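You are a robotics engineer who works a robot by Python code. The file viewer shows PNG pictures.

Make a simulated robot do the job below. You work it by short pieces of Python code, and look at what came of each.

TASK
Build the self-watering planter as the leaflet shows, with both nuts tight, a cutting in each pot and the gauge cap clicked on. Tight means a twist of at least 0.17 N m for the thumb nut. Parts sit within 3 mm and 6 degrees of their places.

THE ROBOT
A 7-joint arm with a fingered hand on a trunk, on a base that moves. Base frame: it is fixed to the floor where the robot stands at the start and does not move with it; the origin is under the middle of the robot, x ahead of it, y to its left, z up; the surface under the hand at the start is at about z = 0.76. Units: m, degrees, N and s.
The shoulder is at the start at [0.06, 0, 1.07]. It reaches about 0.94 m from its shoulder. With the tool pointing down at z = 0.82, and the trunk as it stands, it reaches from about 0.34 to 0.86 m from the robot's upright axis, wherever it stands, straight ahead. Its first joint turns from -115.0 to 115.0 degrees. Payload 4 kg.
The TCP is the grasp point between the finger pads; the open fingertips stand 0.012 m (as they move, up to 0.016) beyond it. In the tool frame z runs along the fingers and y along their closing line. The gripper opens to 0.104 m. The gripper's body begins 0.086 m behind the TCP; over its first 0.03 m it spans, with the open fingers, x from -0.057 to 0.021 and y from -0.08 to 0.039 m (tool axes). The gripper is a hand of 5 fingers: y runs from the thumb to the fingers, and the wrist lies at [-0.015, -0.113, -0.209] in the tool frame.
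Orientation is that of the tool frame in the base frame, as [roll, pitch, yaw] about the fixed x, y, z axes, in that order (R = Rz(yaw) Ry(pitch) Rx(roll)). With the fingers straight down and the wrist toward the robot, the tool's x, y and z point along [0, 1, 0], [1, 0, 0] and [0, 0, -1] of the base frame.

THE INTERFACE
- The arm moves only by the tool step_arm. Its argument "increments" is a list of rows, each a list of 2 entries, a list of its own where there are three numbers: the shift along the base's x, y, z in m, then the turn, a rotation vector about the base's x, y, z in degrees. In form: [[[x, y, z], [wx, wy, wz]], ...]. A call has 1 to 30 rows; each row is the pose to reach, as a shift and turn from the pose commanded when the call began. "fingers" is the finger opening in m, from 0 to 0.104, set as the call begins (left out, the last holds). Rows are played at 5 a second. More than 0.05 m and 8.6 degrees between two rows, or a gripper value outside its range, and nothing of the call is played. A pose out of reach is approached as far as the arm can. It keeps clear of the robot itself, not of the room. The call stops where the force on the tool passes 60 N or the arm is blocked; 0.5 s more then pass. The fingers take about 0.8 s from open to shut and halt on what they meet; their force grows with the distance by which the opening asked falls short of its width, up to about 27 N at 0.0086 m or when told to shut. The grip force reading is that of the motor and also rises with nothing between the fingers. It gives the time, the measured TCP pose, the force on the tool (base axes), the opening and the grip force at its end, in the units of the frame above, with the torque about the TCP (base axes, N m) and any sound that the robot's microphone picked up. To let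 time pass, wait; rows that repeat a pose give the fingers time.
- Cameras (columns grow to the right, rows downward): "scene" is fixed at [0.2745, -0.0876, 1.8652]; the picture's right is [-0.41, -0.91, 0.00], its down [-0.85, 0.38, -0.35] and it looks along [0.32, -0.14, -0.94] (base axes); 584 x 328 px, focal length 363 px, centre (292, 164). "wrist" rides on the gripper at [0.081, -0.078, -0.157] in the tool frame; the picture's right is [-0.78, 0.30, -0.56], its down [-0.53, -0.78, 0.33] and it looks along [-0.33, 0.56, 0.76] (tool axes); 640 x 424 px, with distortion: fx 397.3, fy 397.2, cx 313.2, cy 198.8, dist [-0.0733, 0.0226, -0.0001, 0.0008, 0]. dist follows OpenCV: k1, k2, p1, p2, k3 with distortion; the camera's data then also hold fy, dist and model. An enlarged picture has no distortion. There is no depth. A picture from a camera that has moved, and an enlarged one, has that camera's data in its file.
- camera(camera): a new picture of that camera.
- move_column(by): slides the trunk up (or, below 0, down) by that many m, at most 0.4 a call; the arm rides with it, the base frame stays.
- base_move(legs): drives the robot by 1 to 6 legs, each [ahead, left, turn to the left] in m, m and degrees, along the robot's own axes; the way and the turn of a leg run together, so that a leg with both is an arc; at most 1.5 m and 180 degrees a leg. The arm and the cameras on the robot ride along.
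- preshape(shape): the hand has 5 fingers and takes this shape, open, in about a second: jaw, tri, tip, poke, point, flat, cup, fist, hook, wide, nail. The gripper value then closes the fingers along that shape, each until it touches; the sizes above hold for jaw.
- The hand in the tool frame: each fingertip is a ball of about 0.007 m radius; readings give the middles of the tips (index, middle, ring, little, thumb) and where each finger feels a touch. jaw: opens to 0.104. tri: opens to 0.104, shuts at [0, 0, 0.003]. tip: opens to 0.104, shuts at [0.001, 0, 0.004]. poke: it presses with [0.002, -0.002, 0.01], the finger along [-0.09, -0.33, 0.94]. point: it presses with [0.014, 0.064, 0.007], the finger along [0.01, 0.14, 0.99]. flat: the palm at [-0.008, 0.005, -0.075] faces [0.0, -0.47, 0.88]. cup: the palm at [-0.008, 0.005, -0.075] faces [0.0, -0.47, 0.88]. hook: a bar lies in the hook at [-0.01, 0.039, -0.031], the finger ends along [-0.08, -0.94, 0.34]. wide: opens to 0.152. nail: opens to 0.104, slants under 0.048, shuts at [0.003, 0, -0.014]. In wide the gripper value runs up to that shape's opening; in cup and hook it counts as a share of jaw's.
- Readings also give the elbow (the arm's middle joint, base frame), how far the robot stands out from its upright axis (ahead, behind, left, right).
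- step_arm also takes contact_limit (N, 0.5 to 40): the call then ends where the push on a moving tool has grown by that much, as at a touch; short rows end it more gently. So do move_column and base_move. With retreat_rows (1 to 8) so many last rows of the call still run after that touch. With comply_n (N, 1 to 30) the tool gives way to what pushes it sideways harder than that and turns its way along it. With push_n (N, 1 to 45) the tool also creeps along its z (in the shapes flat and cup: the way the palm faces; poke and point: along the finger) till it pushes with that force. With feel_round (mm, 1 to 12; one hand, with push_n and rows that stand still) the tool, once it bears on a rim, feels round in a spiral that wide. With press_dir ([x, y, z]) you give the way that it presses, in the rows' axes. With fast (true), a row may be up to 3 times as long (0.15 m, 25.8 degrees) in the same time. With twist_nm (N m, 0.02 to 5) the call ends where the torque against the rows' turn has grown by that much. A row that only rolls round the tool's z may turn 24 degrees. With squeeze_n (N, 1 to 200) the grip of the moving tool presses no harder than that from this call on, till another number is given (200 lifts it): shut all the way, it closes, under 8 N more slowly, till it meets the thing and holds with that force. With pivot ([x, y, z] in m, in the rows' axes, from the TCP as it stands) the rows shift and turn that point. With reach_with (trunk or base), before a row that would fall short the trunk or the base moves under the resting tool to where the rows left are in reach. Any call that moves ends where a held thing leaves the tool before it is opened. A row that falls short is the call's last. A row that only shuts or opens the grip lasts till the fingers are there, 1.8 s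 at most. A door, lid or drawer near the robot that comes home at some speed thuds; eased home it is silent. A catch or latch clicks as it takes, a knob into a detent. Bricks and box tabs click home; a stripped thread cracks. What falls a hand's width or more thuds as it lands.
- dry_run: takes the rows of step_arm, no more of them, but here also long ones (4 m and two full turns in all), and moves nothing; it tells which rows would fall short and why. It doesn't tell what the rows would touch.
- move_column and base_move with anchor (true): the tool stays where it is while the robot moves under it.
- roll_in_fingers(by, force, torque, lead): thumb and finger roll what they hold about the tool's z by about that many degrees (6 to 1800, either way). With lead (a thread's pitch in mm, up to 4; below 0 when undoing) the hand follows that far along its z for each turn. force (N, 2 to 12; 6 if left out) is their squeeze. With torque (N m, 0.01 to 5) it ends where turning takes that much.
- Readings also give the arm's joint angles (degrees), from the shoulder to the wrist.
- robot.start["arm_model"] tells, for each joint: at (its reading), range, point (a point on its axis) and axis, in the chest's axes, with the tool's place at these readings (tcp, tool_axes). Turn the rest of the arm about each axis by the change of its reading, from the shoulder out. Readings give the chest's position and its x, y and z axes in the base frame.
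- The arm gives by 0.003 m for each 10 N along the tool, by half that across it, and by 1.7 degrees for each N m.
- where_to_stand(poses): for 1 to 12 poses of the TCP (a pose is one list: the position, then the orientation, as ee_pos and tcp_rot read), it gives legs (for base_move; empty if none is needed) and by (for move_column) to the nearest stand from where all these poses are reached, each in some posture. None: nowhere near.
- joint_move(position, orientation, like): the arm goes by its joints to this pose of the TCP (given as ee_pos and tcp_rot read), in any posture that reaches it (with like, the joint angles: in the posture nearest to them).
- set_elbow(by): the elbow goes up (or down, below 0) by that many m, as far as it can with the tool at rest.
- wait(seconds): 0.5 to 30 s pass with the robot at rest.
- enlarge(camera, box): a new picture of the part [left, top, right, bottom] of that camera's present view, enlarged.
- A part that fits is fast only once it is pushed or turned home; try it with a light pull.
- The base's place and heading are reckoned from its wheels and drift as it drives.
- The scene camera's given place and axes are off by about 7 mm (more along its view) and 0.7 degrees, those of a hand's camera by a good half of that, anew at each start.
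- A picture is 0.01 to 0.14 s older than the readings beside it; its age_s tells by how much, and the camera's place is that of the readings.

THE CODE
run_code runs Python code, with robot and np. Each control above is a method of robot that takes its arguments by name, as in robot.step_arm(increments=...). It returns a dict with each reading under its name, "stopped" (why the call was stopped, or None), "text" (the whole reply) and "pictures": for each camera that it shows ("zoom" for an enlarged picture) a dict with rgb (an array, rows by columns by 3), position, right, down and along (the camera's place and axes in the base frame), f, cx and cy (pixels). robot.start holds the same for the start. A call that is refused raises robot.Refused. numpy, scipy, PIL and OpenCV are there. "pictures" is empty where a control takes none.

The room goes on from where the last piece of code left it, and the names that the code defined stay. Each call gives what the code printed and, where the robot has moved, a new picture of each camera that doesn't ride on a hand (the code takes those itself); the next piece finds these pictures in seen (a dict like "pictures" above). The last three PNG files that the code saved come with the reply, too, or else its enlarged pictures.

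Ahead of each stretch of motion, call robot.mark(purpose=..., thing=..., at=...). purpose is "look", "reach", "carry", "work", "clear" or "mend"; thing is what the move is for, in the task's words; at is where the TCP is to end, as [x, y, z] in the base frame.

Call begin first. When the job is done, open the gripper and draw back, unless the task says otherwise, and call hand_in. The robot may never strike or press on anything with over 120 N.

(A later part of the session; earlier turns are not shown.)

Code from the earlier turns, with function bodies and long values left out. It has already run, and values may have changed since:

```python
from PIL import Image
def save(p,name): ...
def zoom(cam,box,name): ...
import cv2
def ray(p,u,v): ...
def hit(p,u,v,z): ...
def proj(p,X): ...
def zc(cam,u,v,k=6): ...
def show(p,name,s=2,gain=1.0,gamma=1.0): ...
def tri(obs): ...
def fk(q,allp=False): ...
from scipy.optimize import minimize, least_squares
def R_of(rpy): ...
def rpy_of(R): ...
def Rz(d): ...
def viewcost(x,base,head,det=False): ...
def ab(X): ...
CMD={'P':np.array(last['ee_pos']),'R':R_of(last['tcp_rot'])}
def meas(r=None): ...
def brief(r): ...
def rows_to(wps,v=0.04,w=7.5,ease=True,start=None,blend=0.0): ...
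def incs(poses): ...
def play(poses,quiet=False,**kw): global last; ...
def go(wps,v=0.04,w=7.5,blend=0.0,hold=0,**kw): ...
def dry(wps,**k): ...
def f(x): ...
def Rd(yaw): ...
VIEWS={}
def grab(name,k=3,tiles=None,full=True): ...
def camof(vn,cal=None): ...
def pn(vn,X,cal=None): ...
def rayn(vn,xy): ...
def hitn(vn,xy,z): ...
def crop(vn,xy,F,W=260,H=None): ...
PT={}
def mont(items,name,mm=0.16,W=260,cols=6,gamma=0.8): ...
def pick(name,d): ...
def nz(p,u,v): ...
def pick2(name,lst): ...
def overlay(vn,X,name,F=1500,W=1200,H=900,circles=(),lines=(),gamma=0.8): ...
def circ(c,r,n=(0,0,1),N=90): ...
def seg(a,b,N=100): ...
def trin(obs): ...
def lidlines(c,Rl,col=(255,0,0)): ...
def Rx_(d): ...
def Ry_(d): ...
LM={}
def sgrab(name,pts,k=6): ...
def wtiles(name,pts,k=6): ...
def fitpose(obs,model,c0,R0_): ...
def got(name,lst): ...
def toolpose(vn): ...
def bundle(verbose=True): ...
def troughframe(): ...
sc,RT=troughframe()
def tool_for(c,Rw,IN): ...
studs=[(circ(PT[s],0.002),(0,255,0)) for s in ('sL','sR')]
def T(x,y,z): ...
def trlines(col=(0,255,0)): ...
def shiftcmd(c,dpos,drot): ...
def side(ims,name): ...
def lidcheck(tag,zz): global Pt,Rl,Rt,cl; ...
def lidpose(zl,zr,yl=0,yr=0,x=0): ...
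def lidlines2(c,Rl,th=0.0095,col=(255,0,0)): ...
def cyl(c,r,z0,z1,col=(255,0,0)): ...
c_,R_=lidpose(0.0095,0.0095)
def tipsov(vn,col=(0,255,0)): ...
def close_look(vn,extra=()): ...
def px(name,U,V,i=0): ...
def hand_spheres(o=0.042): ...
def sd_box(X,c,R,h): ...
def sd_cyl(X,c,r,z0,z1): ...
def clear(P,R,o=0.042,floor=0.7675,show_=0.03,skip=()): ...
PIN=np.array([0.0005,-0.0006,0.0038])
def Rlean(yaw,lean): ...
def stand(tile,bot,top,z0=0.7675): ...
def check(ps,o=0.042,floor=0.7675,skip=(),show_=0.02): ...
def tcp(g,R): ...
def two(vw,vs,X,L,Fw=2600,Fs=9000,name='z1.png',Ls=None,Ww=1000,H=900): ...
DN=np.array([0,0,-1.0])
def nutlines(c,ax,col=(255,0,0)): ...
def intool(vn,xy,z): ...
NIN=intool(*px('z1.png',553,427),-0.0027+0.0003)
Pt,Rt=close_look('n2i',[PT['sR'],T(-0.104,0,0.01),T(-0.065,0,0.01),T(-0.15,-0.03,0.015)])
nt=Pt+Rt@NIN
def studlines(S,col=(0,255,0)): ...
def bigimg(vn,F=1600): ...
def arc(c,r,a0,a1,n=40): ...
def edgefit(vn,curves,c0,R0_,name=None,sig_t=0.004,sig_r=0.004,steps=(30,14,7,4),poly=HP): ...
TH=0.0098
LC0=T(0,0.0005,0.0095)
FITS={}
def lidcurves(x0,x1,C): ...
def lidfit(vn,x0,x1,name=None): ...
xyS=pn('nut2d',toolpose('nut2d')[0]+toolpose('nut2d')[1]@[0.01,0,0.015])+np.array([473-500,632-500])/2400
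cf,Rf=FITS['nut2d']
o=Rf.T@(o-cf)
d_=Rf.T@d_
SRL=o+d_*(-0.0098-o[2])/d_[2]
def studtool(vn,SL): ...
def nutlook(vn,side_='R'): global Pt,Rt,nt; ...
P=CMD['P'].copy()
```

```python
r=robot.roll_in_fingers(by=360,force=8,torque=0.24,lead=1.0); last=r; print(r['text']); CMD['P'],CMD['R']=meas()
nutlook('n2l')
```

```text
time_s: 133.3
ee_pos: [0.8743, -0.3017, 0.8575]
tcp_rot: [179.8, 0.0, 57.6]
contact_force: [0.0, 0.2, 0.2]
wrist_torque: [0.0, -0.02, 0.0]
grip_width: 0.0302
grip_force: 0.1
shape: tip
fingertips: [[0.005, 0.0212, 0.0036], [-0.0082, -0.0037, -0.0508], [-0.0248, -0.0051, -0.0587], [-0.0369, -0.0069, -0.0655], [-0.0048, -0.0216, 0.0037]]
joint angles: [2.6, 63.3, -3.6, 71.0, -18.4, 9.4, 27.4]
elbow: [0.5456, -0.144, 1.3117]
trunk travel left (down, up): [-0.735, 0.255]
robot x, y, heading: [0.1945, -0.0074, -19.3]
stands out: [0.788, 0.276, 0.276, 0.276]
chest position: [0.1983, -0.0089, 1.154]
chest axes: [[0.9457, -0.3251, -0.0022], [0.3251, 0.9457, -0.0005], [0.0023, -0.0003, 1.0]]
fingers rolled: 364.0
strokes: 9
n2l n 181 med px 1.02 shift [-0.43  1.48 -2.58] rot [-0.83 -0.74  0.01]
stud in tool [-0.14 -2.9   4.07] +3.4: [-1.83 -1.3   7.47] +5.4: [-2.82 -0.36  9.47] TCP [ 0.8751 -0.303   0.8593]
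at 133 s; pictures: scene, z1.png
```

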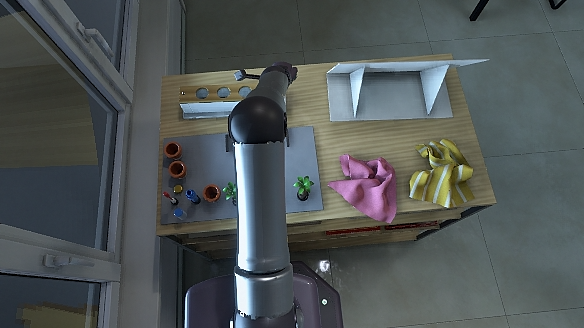

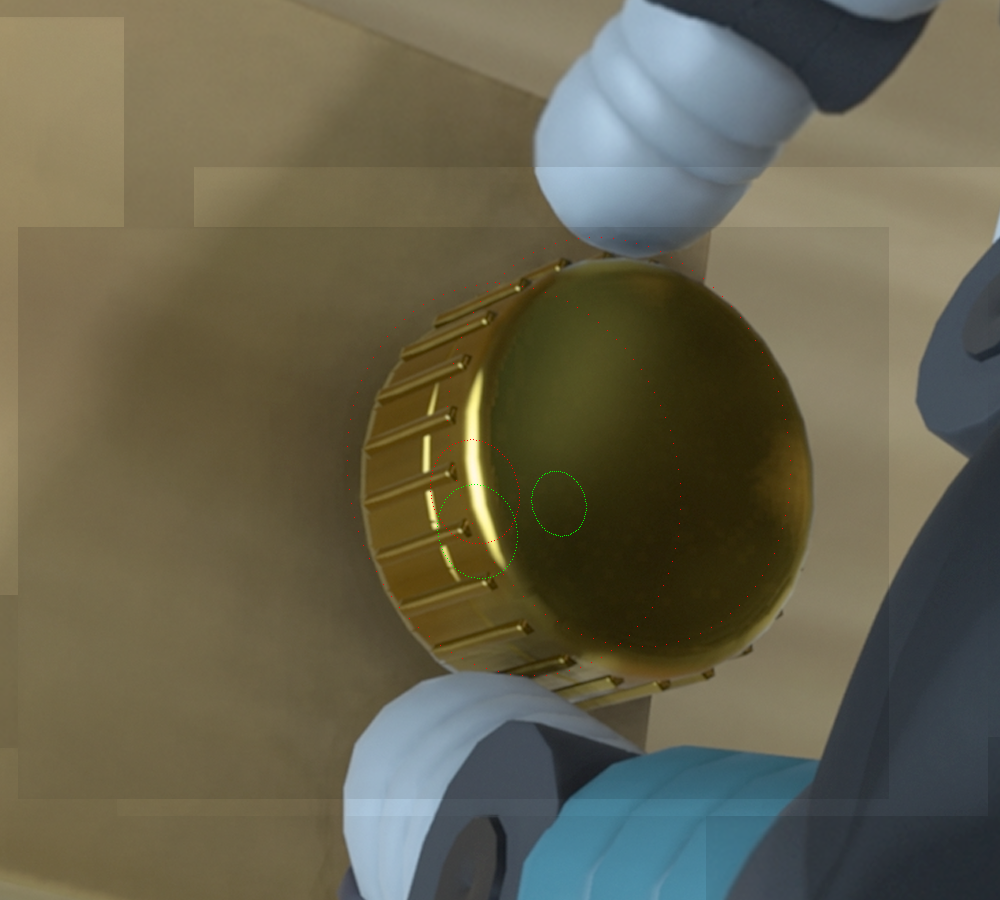

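```python
Pn=CMD['P']+Rt@[-0.0016,-0.0006,0.0004]
r=play([(Pn,CMD['R'])],quiet=True)
r=robot.roll_in_fingers(by=1100,force=8,torque=0.24,lead=1.1); last=r; print(r['text']); CMD['P'],CMD['R']=meas()
nutlook('n2m')
```

```text
time_s: 193.6
ee_pos: [0.8726, -0.3033, 0.8543]
tcp_rot: [179.9, 0.0, 57.6]
contact_force: [0.4, 0.7, 2.0]
mean force: [-0.3, 0.27, 0.04]
wrist_torque: [0.01, 0.05, -0.03]
grip_width: 0.0289
grip_force: 0.0
shape: tip
fingertips: [[0.0062, 0.0207, 0.0035], [-0.0091, -0.003, -0.0507], [-0.0243, -0.0073, -0.0582], [-0.0356, -0.007, -0.0636], [-0.0046, -0.0202, 0.0028]]
touch: [-, -, -, -, [-0.0023, -0.0229, 0.0123]]
joint angles: [2.7, 63.6, -3.7, 71.2, -18.3, 8.9, 27.4]
elbow: [0.545, -0.1428, 1.3063]
trunk travel left (down, up): [-0.735, 0.255]
robot x, y, heading: [0.1945, -0.0074, -19.3]
stands out: [0.786, 0.276, 0.276, 0.276]
chest position: [0.1981, -0.0088, 1.154]
chest axes: [[0.9456, -0.3252, -0.002], [0.3252, 0.9457, -0.0005], [0.0021, -0.0002, 1.0]]
fingers rolled: 1099.0
strokes: 29
n2m n 182 med px 1.03 shift [ 1.28  1.95 -2.  ] rot [-0.85 -0.62  0.35]
stud in tool [ 2.61 -1.84  0.18] +3.4: [ 0.94 -0.18  3.58] +5.4: [-0.05  0.79  5.58] TCP [ 0.8734 -0.3032  0.8546]
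at 194 s; pictures: scene, z1.png
```

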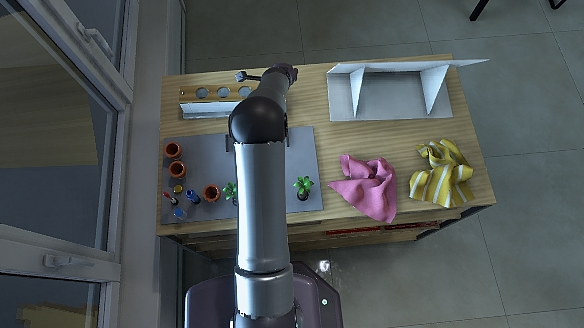

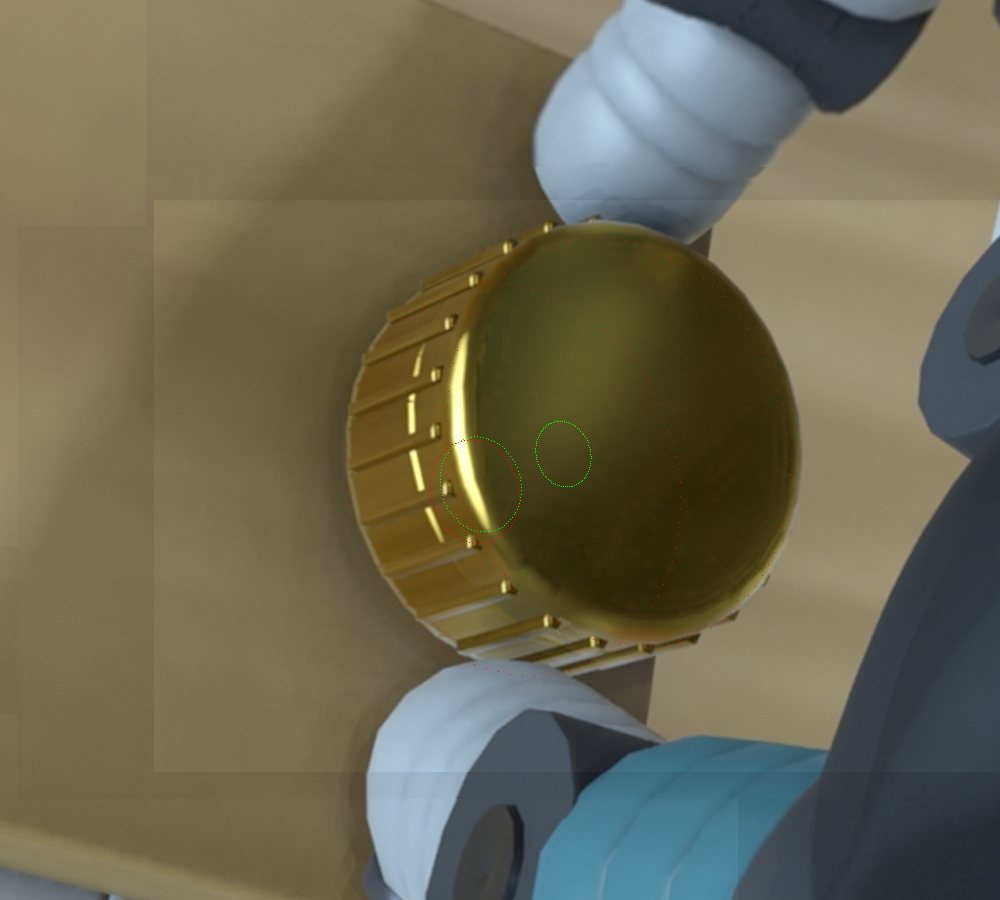

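```python
sgrab('scene20',[PT['sL'],PT['sR'],sc])
a=overlay('scene20',sc+[0,0,-0.02],None,F=4800,W=1560,H=500,lines=lidlines2(c_,R_,0.0104)+studs+trlines())
b=overlay('scene7',sc+[0,0,-0.02],None,F=4800,W=1560,H=500,lines=lidlines2(c_,R_,0.0104)+studs+trlines())
im=Image.new('RGB',(1560,1000)); im.paste(a,(0,0)); im.paste(b,(0,500)); im.save('z1.png')
```

```text
at 194 s; pictures: z1.png
```

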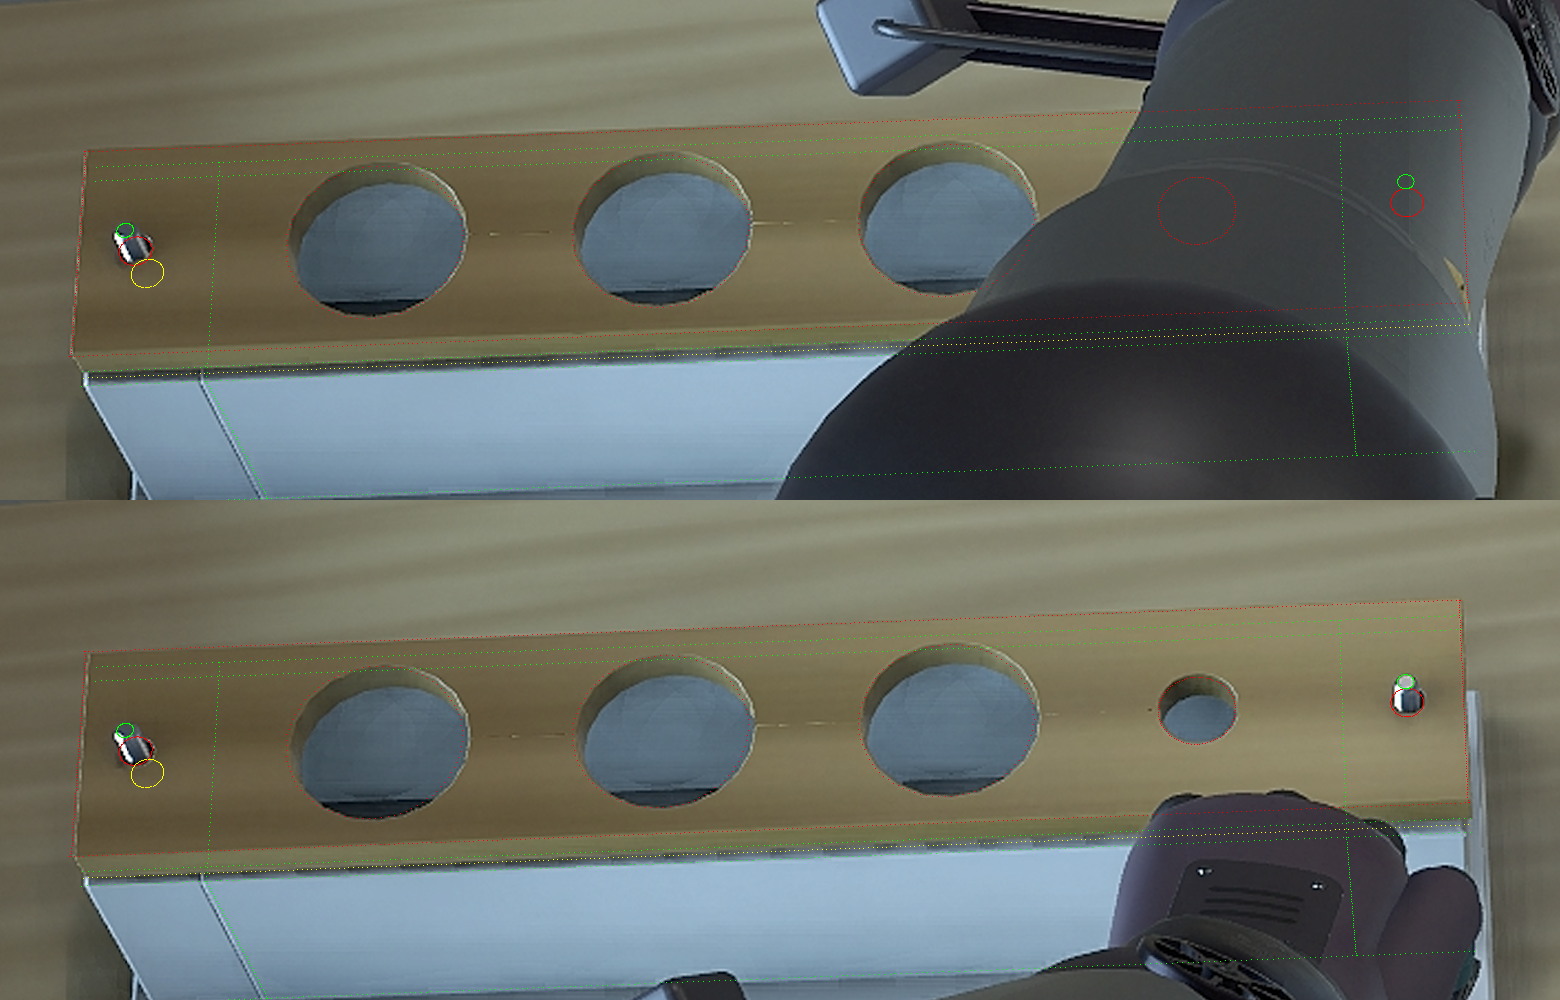

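```python
Pn=CMD['P']+[0,0,0.002]
r=play([(Pn,CMD['R'])],quiet=True)
r=robot.roll_in_fingers(by=400,force=9,torque=0.24,lead=1.0); last=r; print(r['text']); CMD['P'],CMD['R']=meas()
nutlook('n2n')
```

```text
time_s: 298.1
ee_pos: [0.8759, -0.2988, 0.8511]
tcp_rot: [178.7, 2.3, 71.3]
contact_force: [0.1, 0.6, 0.0]
mean force: [0.16, 0.03, 0.24]
wrist_torque: [-0.03, -0.01, -0.01]
grip_width: 0.0927
grip_force: 0.1
shape: tip
fingertips: [[0.0, 0.0587, 0.0027], [-0.0076, -0.0025, -0.0466], [-0.0249, -0.0074, -0.0551], [-0.0375, -0.0076, -0.0616], [0.0, -0.0592, 0.0024]]
joint angles: [10.4, 64.2, 7.0, 71.3, -16.5, 6.8, 5.0]
elbow: [0.5276, -0.179, 1.3067]
trunk travel left (down, up): [-0.735, 0.255]
robot x, y, heading: [0.1945, -0.0074, -19.3]
stands out: [0.806, 0.276, 0.276, 0.276]
chest position: [0.1982, -0.0091, 1.154]
chest axes: [[0.9456, -0.3252, -0.0022], [0.3252, 0.9457, -0.0003], [0.0022, -0.0004, 1.0]]
fingers rolled: 215.0
strokes: 7
stopped: the twist at the wrist rose to the torque asked for
n2n n 31 med px 1.25 shift [-2.07 -2.94 -4.34] rot [-0.01  0.02  0.02]
stud in tool [-6.43 -6.39 -3.52] +3.4: [-8.34 -4.8  -0.12] +5.4: [-9.46 -3.86  1.88] TCP [ 0.8761 -0.2979  0.8524]
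at 303 s; pictures: scene, z1.png
```

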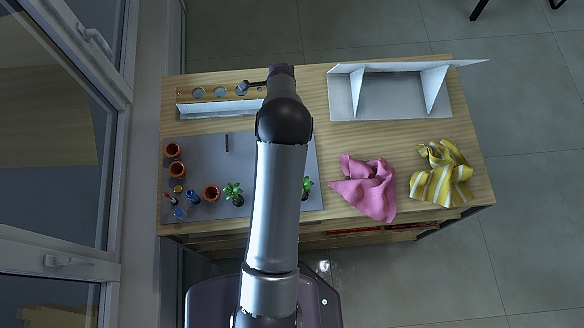

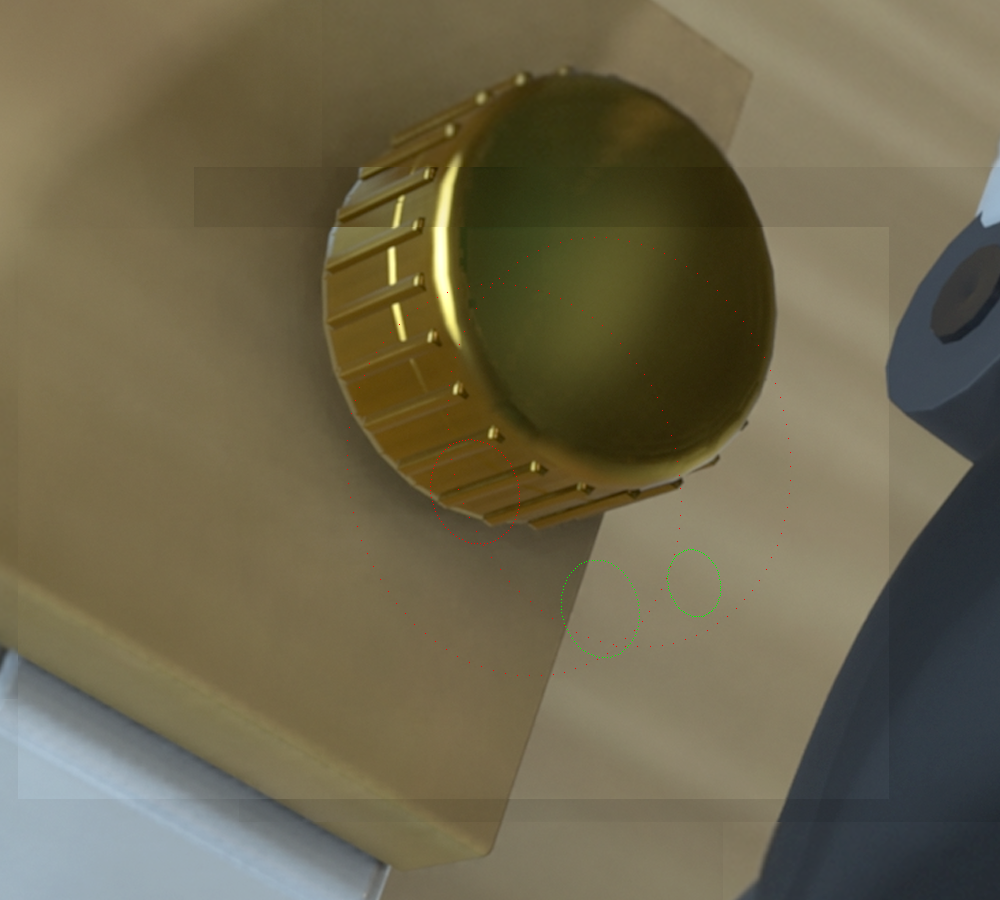

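```python
print({k:v for k,v in r.items() if k not in ('text','pictures')})
sgrab('scene21',[PT['sL'],PT['sR'],sc])
overlay('scene21',sc+[0,0,-0.02],'z2.png',F=4400,W=1560,H=600,lines=lidlines2(c_,R_,0.0104)+studs+trlines());
show(VIEWS['n2n']['full'],'w.png',2)
```

```text
{'stopped': 'the twist at the wrist rose to the torque asked for', 'time_s': 298.1, 'ee_pos': [0.8759, -0.2988, 0.8511], 'tcp_rot': [178.7, 2.3, 71.3], 'contact_force': [0.1, 0.6, 0.0], 'mean force': [0.16, 0.03, 0.24], 'wrist_torque': [-0.03, -0.01, -0.01], 'grip_width': 0.0927, 'grip_force': 0.1, 'shape': 'tip', 'fingertips': [[0.0, 0.0587, 0.0027], [-0.0076, -0.0025, -0.0466], [-0.0249, -0.0074, -0.0551], [-0.0375, -0.0076, -0.0616], [0.0, -0.0592, 0.0024]], 'joint angles': [10.4, 64.2, 7.0, 71.3, -16.5, 6.8, 5.0], 'elbow': [0.5276, -0.179, 1.3067], 'trunk travel left (down, up)': [-0.735, 0.255], 'robot x, y, heading': [0.1945, -0.0074, -19.3], 'stands out': [0.806, 0.276, 0.276, 0.276], 'chest position': [0.1982, -0.0091, 1.154], 'chest axes': [[0.9456, -0.3252, -0.0022], [0.3252, 0.9457, -0.0003], [0.0022, -0.0004, 1.0]], 'fingers rolled': 215.0, 'strokes': 7}
at 306 s; pictures: z2.png, w.png
```

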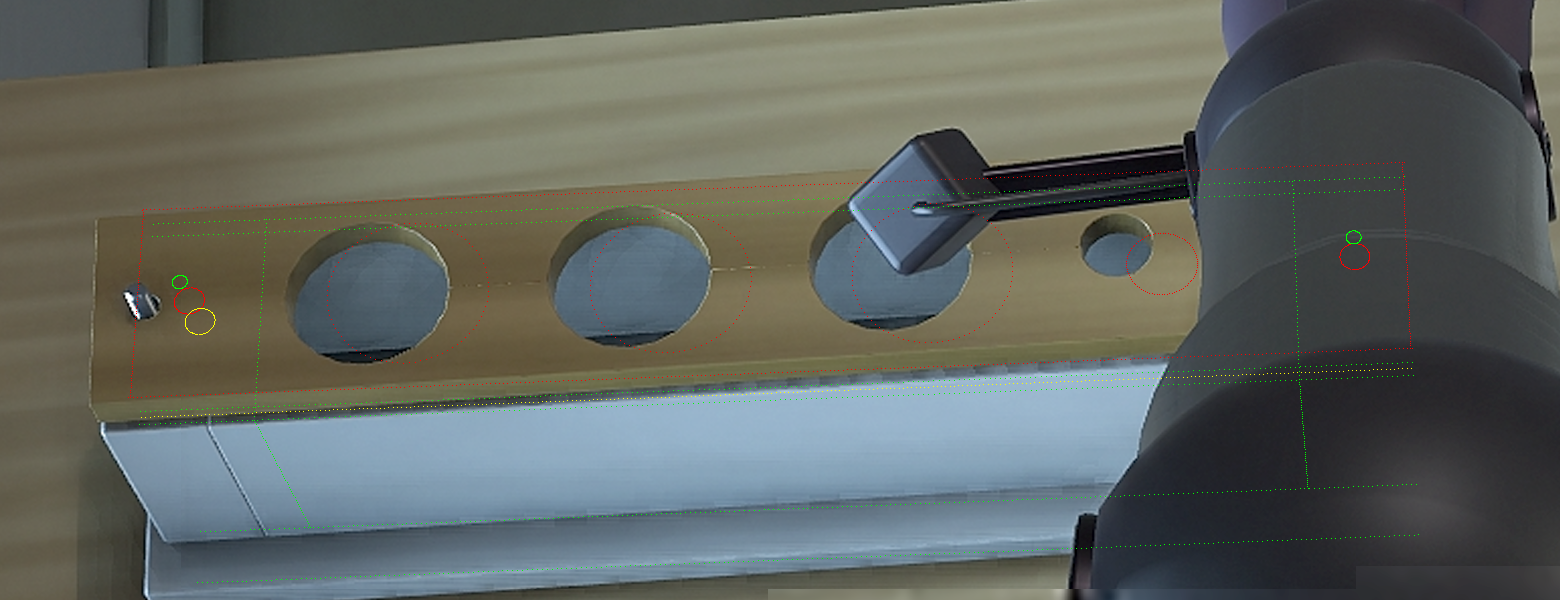

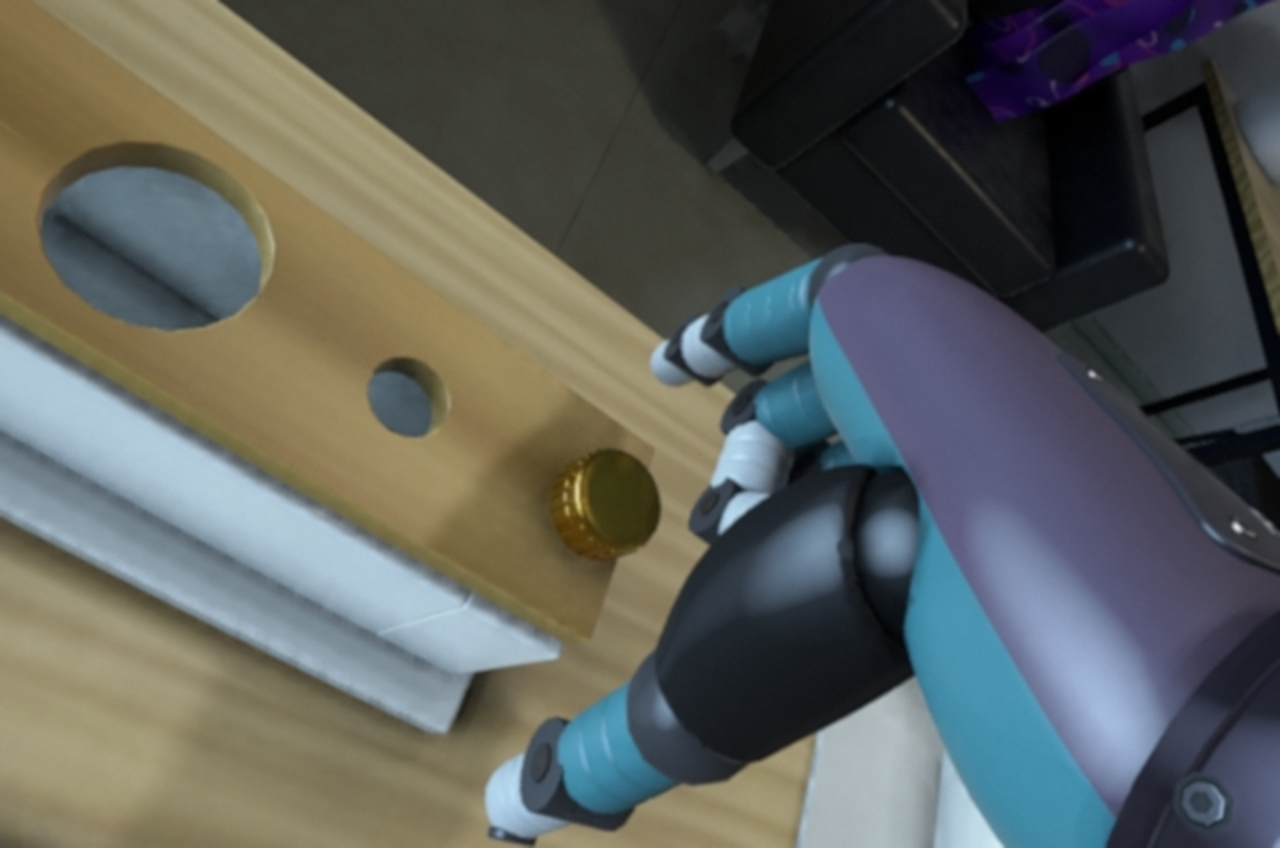

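```python
X=hitn(*px('z1.png',613,274),0.8598); print(X)
Rn=Rd(71); Pn=CMD['P']+(np.array([X[0],X[1],0.8540])-(Pt+Rt@PIN))+Rt@PIN-Rn@PIN
robot.mark(purpose='work',thing='thumb nut',at=Pn.tolist())
r=play([(CMD['P']*0.5+Pn*0.5+[0,0,0.002],Rn),(Pn,Rn),(Pn,Rn),(Pn,Rn)],fingers=0.040)
Pt,Rt=close_look('n2o',[T(-0.09,0,0.01),T(-0.05,0,0.01)]); pin=Pt+Rt@PIN; print(pin)
overlay('n2o',pin,'z1.png',F=2600,W=1000,H=900,lines=nutlines([pin[0],pin[1],0.8598],DN)+tipsov('n2o'));
```

```text
[ 0.884  -0.2925  0.8598]
time_s=307.1 | stopped=None | ee_pos=[0.8833, -0.2939, 0.8556] | tcp_rot=[-179.9, 0.0, 71.0] | contact_force=[-0.1, -0.5, 0.4] | wrist_torque=[-0.04, 0.0, 0.02] | grip_width=0.0405 | grip_force=0.1 | joint angles=[12.1, 64.9, 10.4, 68.6, -16.1, 10.5, 4.1] {'mean force': [-0.19, 0.14, 0.18], "joints allow a turn about the tool's z of": [100.0, -70.0]}
[ 0.8841 -0.2944  0.8537]
at 307 s; pictures: scene, z1.png
```

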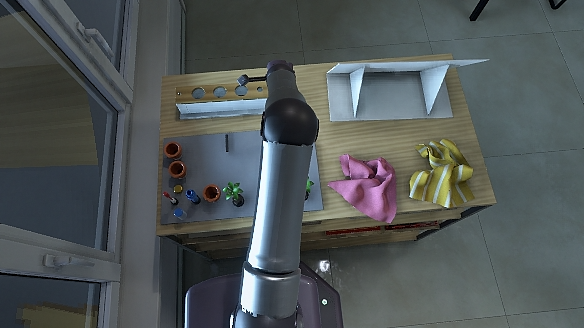

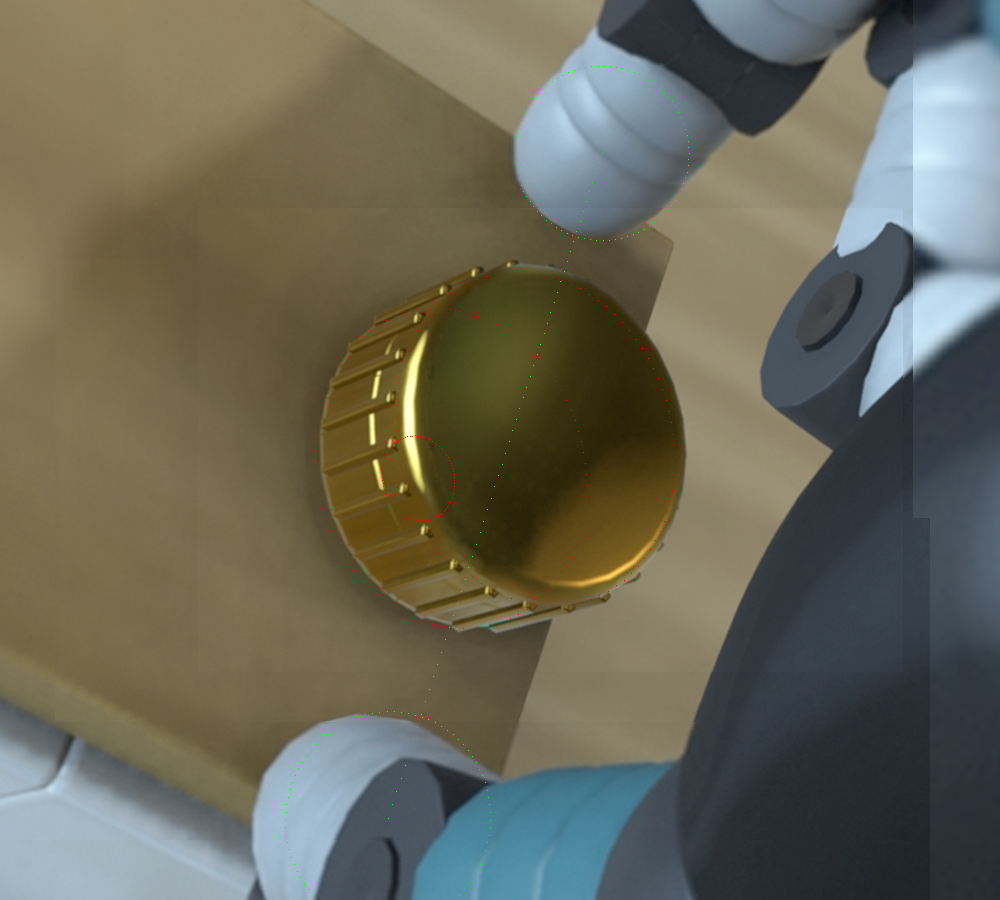

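```python
r=play([(CMD['P'],CMD['R'])],fingers=0.0,squeeze_n=20)
Pt,Rt=close_look('n2p')
P,R=CMD['P'].copy(),CMD['R'].copy()
ps=[(P,Rz(-1.25*k)@R) for k in range(1,25)]
r=play(ps,twist_nm=0.21)
Pt,Rt=close_look('n2q')
def topview(vn,c,half=0.022,px_=0.00006):
    """orthographic look at a horizontal plane through c, in trough axes"""
    n=int(2*half/px_); s=(np.arange(n)-n/2)*px_; gx,gy=np.meshgrid(s,s)
    X=np.array(c)-gx[...,None]*RT[:,0]-gy[...,None]*RT[:,1]; xy=pn(vn,X); c0=xy.reshape(-1,2).mean(0); F=2400 if not vn.startswith('scene') else 4400
    W=int(np.abs(xy-c0).max()*2*F)+10; a=crop(vn,c0,F,W,W)
    return Image.fromarray(cv2.remap(a,((xy[...,0]-c0[0])*F+W/2-0.5).astype(np.float32),((xy[...,1]-c0[1])*F+W/2-0.5).astype(np.float32),cv2.INTER_CUBIC))
side([topview(v,[pin[0],pin[1],0.8585],0.017,0.000066) for v in ('n2o','n2p','n2q')],'z1.png')
```

```text
time_s=309.0 | stopped=None | ee_pos=[0.8833, -0.291, 0.8561] | tcp_rot=[-179.7, -0.2, 71.0] | contact_force=[-0.9, 7.7, 0.1] | wrist_torque=[-0.04, -0.02, 0.04] | grip_width=0.0175 | grip_force=0.1 | joint angles=[11.9, 64.9, 10.4, 68.8, -16.0, 10.4, 4.2] {'mean force': [-0.38, 0.96, -0.06], "joints allow a turn about the tool's z of": [100.0, -70.0]}
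time_s=310.6 | stopped=stopped in row 1: the held thing left the tool; the commanded pose is now the measured one | ee_pos=[0.8868, -0.2904, 0.8567] | tcp_rot=[-180.0, -0.2, 71.2] | contact_force=[1.1, 1.6, -0.4] | wrist_torque=[0.0, -0.03, 0.03] | grip_width=0.0005 | grip_force=20.2 | joint angles=[11.9, 64.8, 10.5, 68.6, -16.0, 10.5, 4.1] {"joints allow a turn about the tool's z of": [100.0, -70.0], 'stopped in row 1': 'the held thing left the tool; the commanded pose is now the measured one'}
at 311 s; pictures: scene, z1.png
```

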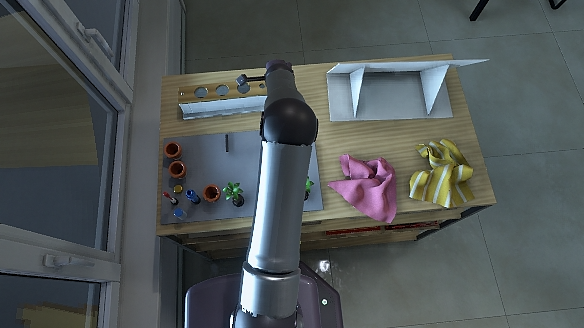

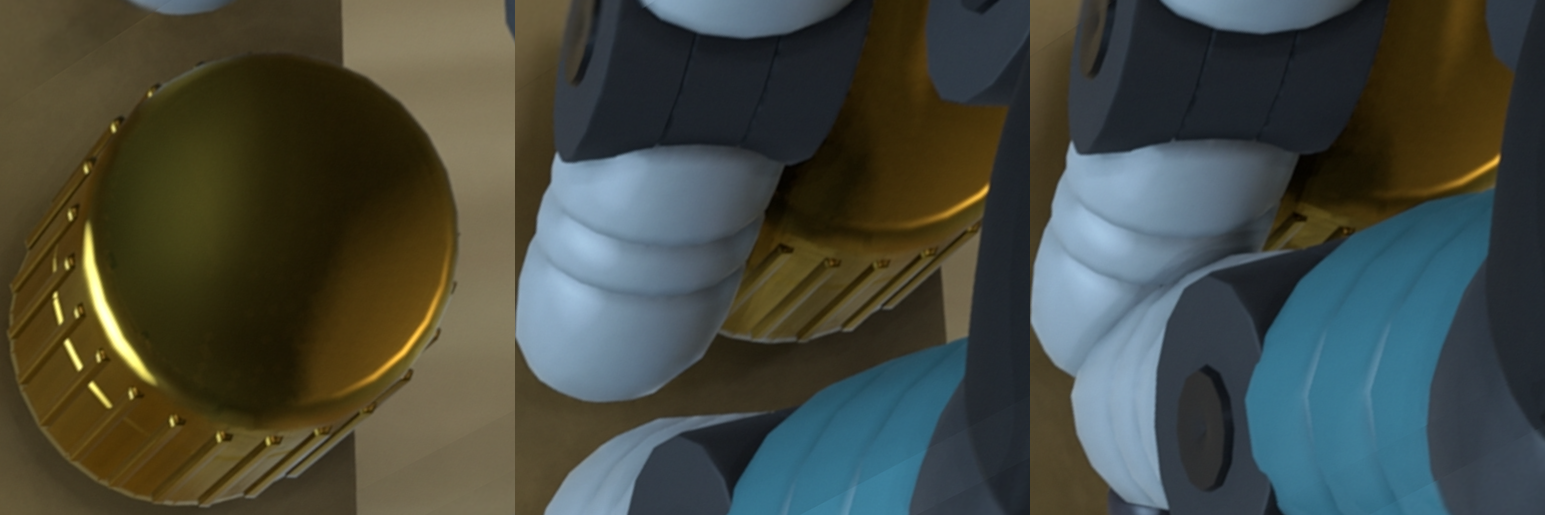

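```python
print(last['fingertips'],last.get('touch'))
sgrab('scene22',[PT['sL'],PT['sR'],sc])
overlay('scene22',sc+[0,0,-0.02],'z2.png',F=4400,W=1560,H=600,lines=lidlines2(c_,R_,0.0104)+studs+trlines());
overlay('n2q',Pt+Rt@[0.02,0,0],'z1.png',F=1300,W=1200,H=900);
```

```text
[[0.0034, 0.0011, 0.0026], [-0.008, -0.0038, -0.0536], [-0.0246, -0.0069, -0.0605], [-0.0363, -0.0075, -0.0658], [-0.0012, -0.0071, 0.0022]] None
at 311 s; pictures: z2.png, z1.png
```

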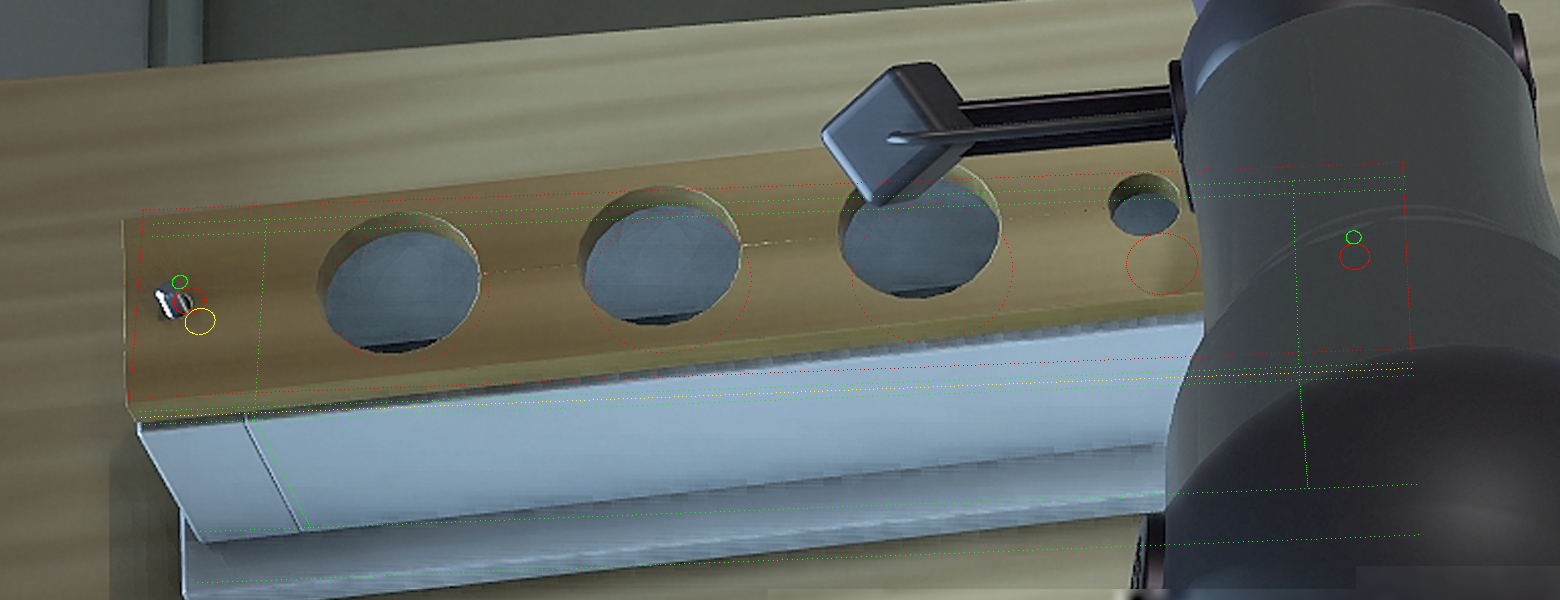

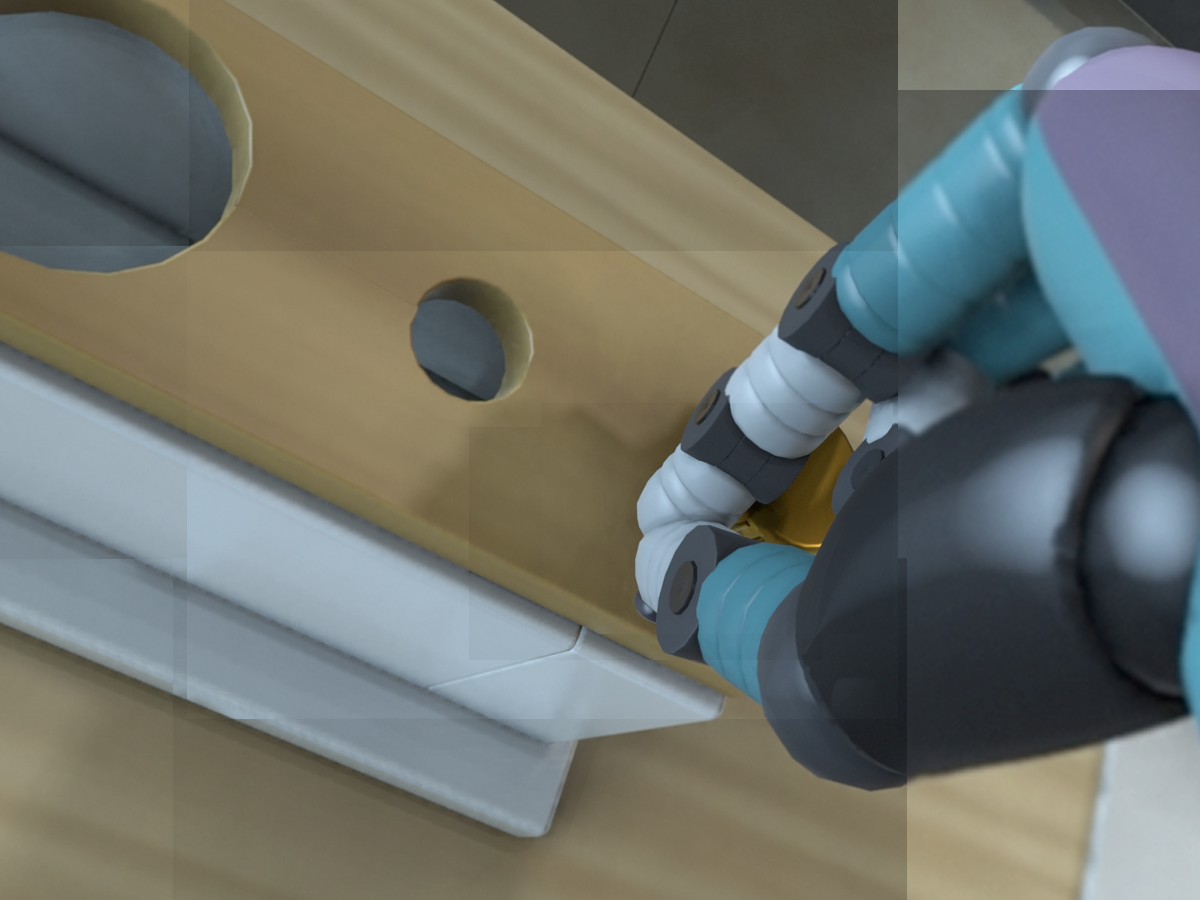

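```python
def planar(obs,model,c0,R0_):
    def res(x):
        Rr=Rz(x[2])@R0_; out=[]
        for vn,n,xy in obs:
            C,Rc=camof(vn); k=(c0+[x[0],x[1],0]+Rr@model[n]-C)@Rc; out+=list((k[:2]/k[2]-xy)*k[2]*1000)
        return np.array(out)
    s=least_squares(res,np.zeros(3),x_scale=[0.001,0.001,0.1]); print('res',s.fun.round(2),'moved',s.x)
    return c0+[s.x[0],s.x[1],0],Rz(s.x[2])@R0_
LM['sL']=np.array([0.1557,0,-0.0098]); LM['sR']=np.array([-0.1557,0,-0.0098])
sc0,RT0=sc.copy(),RT.copy()
cL,RT=planar(got('z2.png',[(0,'sL',166,294),(0,'hG',1144,204),(0,'h1r',481,273),(0,'h2r',741,245),(0,'lFL',123,220),(0,'lNL',127,403)]),LM,T(0,0,0.0098),RT)
sc=cL+[0,0,0.0098]; LC0=cL; print(T(-0.1557,0,0),T(0.1557,0,0))
nR=T(-0.1557,0,0)+[0.001,-0.0005,0]
robot.mark(purpose='mend',thing='thumb nut',at=[float(nR[0]),float(nR[1]),0.858])
P=CMD['P'].copy(); Rn=Rd(71)
r=play([(P+Rn@[0.002,-0.001,-0.008],Rn),(P+Rn@[0.001,0,-0.022],Rn),(np.array([*(P*0.4+nR*0.6)[:2],0.887]),Rn),(np.array([nR[0],nR[1],0.888]),Rn)],fingers=0.004,squeeze_n=8)
r=robot.preshape(shape='tri'); last=r; print(r['fingertips'],r['grip_width'])
```

```text
res [ 0.04 -1.65  0.11 -0.3  -0.03  0.39  0.36  0.34 -0.24  0.12 -0.24  1.07] moved [ 0.0119 -0.0001  4.6397]
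[ 0.8958 -0.3064  0.8515] [ 0.9822 -0.0072  0.8515]
time_s=312.2 | stopped=None | ee_pos=[0.8971, -0.3079, 0.8876] | tcp_rot=[-180.0, -0.1, 71.2] | contact_force=[-0.1, -0.6, -0.9] | wrist_torque=[0.03, -0.02, 0.01] | grip_width=0.0048 | grip_force=0.0 | joint angles=[14.0, 63.8, 13.1, 64.8, -15.9, 15.9, 1.7] {"joints allow a turn about the tool's z of": [90.0, -70.0]}
[[0.0074, 0.056, 0.0036], [-0.0096, 0.0541, 0.005], [-0.0242, -0.0074, -0.056], [-0.0357, -0.0077, -0.0616], [-0.0004, -0.0574, 0.0022]] 0.101
at 313 s; pictures: scene
```

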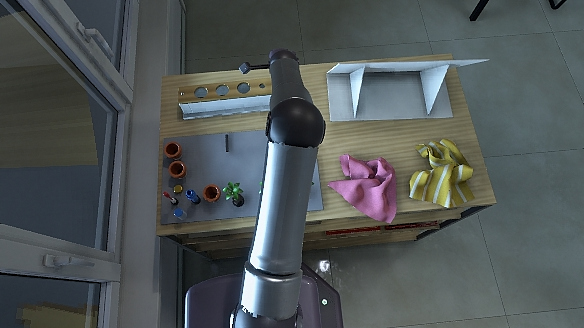

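```python
Pt,Rt=close_look('n2r',[T(-0.09,0,0.01),T(-0.05,0,0.01)]); lidfit('n2r',-0.168,-0.02)
overlay('n2r',nR,'z1.png',F=2600,W=1000,H=900,lines=nutlines([nR[0],nR[1],0.8598],DN));
```

```text
n2r n 192 med px 0.82 shift [-1.25  0.4  -2.24] rot [-0.56 -0.5   0.48]
at 319 s; pictures: z1.png
```

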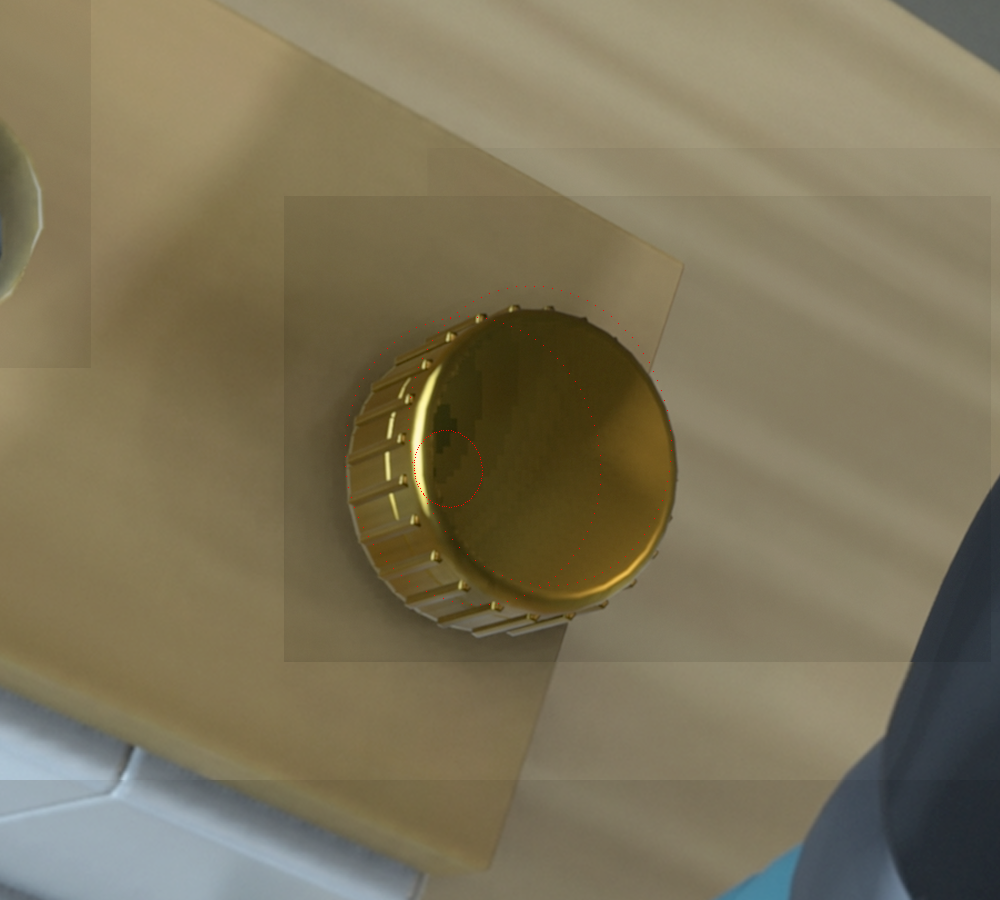

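```python
X=hitn(*px('z1.png',547,460),0.8598); print(X)
PIN3=np.array([-0.0008,0.0005,0.0038])
dP=np.array([X[0],X[1],0.8537])-(Pt+Rt@PIN3); P=CMD['P'].copy()
r=play([(P+dP*[1,1,f],CMD['R']) for f in (0.1,0.3,0.55,0.8,0.95,1,1)],fingers=0.042); print(r['fingertips'])
def tipsov(vn,col=(0,255,0)):
    Pt,Rt=toolpose(vn); C,_=camof(vn)
    tp=[Pt+Rt@np.array(last['fingertips'][i]) for i in ((0,4) if last['shape']=='tip' else (0,1,4))]
    return [(circ(t,0.007,t-C),col) for t in tp]+[(seg(t,tp[-1],60),col) for t in tp[:-1]]
Pt,Rt=close_look('n2s'); pin=Pt+Rt@PIN3; print(pin)
overlay('n2s',pin,'z1.png',F=2600,W=1000,H=900,lines=nutlines([pin[0],pin[1],0.8598],DN)+tipsov('n2s'));
```

```text
[ 0.8945 -0.307   0.8598]
time_s=322.6 | stopped=None | ee_pos=[0.8935, -0.3044, 0.8572] | tcp_rot=[-180.0, -0.1, 71.2] | contact_force=[0.4, 0.0, -0.2] | wrist_torque=[0.0, 0.0, -0.01] | grip_width=0.0427 | grip_force=0.0 | joint angles=[13.2, 66.8, 11.9, 64.7, -16.0, 12.8, 2.2] {"joints allow a turn about the tool's z of": [90.0, -70.0]}
[[0.0079, 0.028, 0.0036], [-0.0085, 0.0288, 0.0034], [-0.0242, -0.0074, -0.056], [-0.0357, -0.0077, -0.0616], [-0.0004, -0.0289, 0.0028]]
[ 0.8942 -0.3053  0.8526]
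at 323 s; pictures: scene, z1.png
```

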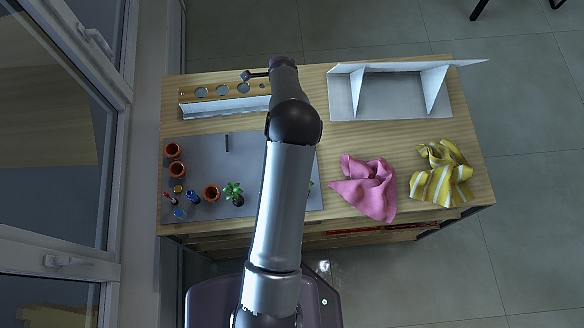

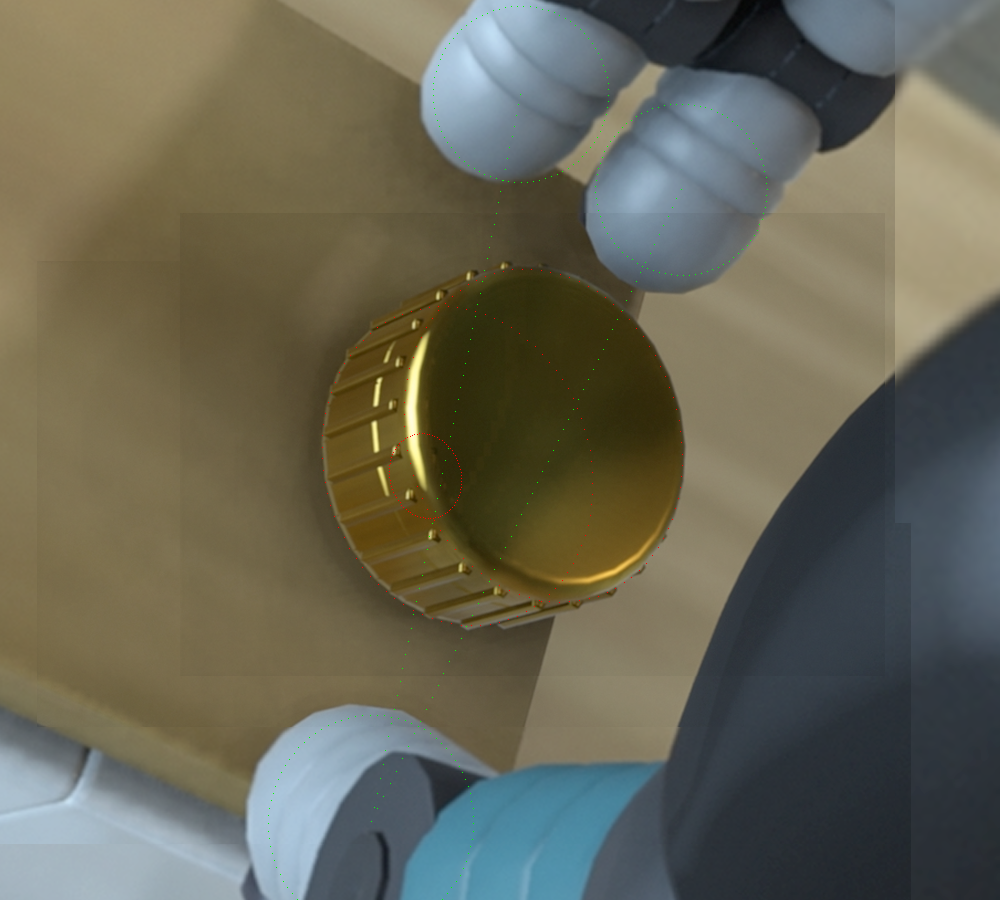

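```python
robot.mark(purpose='work',thing='thumb nut',at=CMD['P'].tolist())
r=play([(CMD['P'],CMD['R'])]*3,fingers=0.0,squeeze_n=14); print(r['fingertips'])
Pt,Rt=close_look('n2t'); pin=Pt+Rt@PIN3; print(pin)
overlay('n2t',pin,'z1.png',F=2600,W=1000,H=900,lines=tipsov('n2t'));
```

```text
time_s=325.3 | stopped=None | ee_pos=[0.8932, -0.3042, 0.857] | tcp_rot=[-180.0, -0.1, 71.2] | contact_force=[-0.4, 1.6, -0.4] | wrist_torque=[0.01, -0.02, 0.02] | grip_width=0.0185 | grip_force=12.5 | joint angles=[13.3, 66.7, 12.0, 64.7, -16.0, 12.8, 2.2] {'mean force': [0.54, 0.51, 0.05], 'touch': [[0.0057, 0.012, 0.0032], [-0.0078, 0.0141, 0.0041], None, None, [0.0005, -0.0095, 0.0033]], "joints allow a turn about the tool's z of": [90.0, -70.0]}
[[0.0088, 0.0148, 0.0037], [-0.0089, 0.018, 0.0039], [-0.0253, -0.0066, -0.064], [-0.0369, -0.0063, -0.0707], [0.001, -0.0144, 0.0024]]
[ 0.8939 -0.305   0.8524]
at 325 s; pictures: scene, z1.png
```

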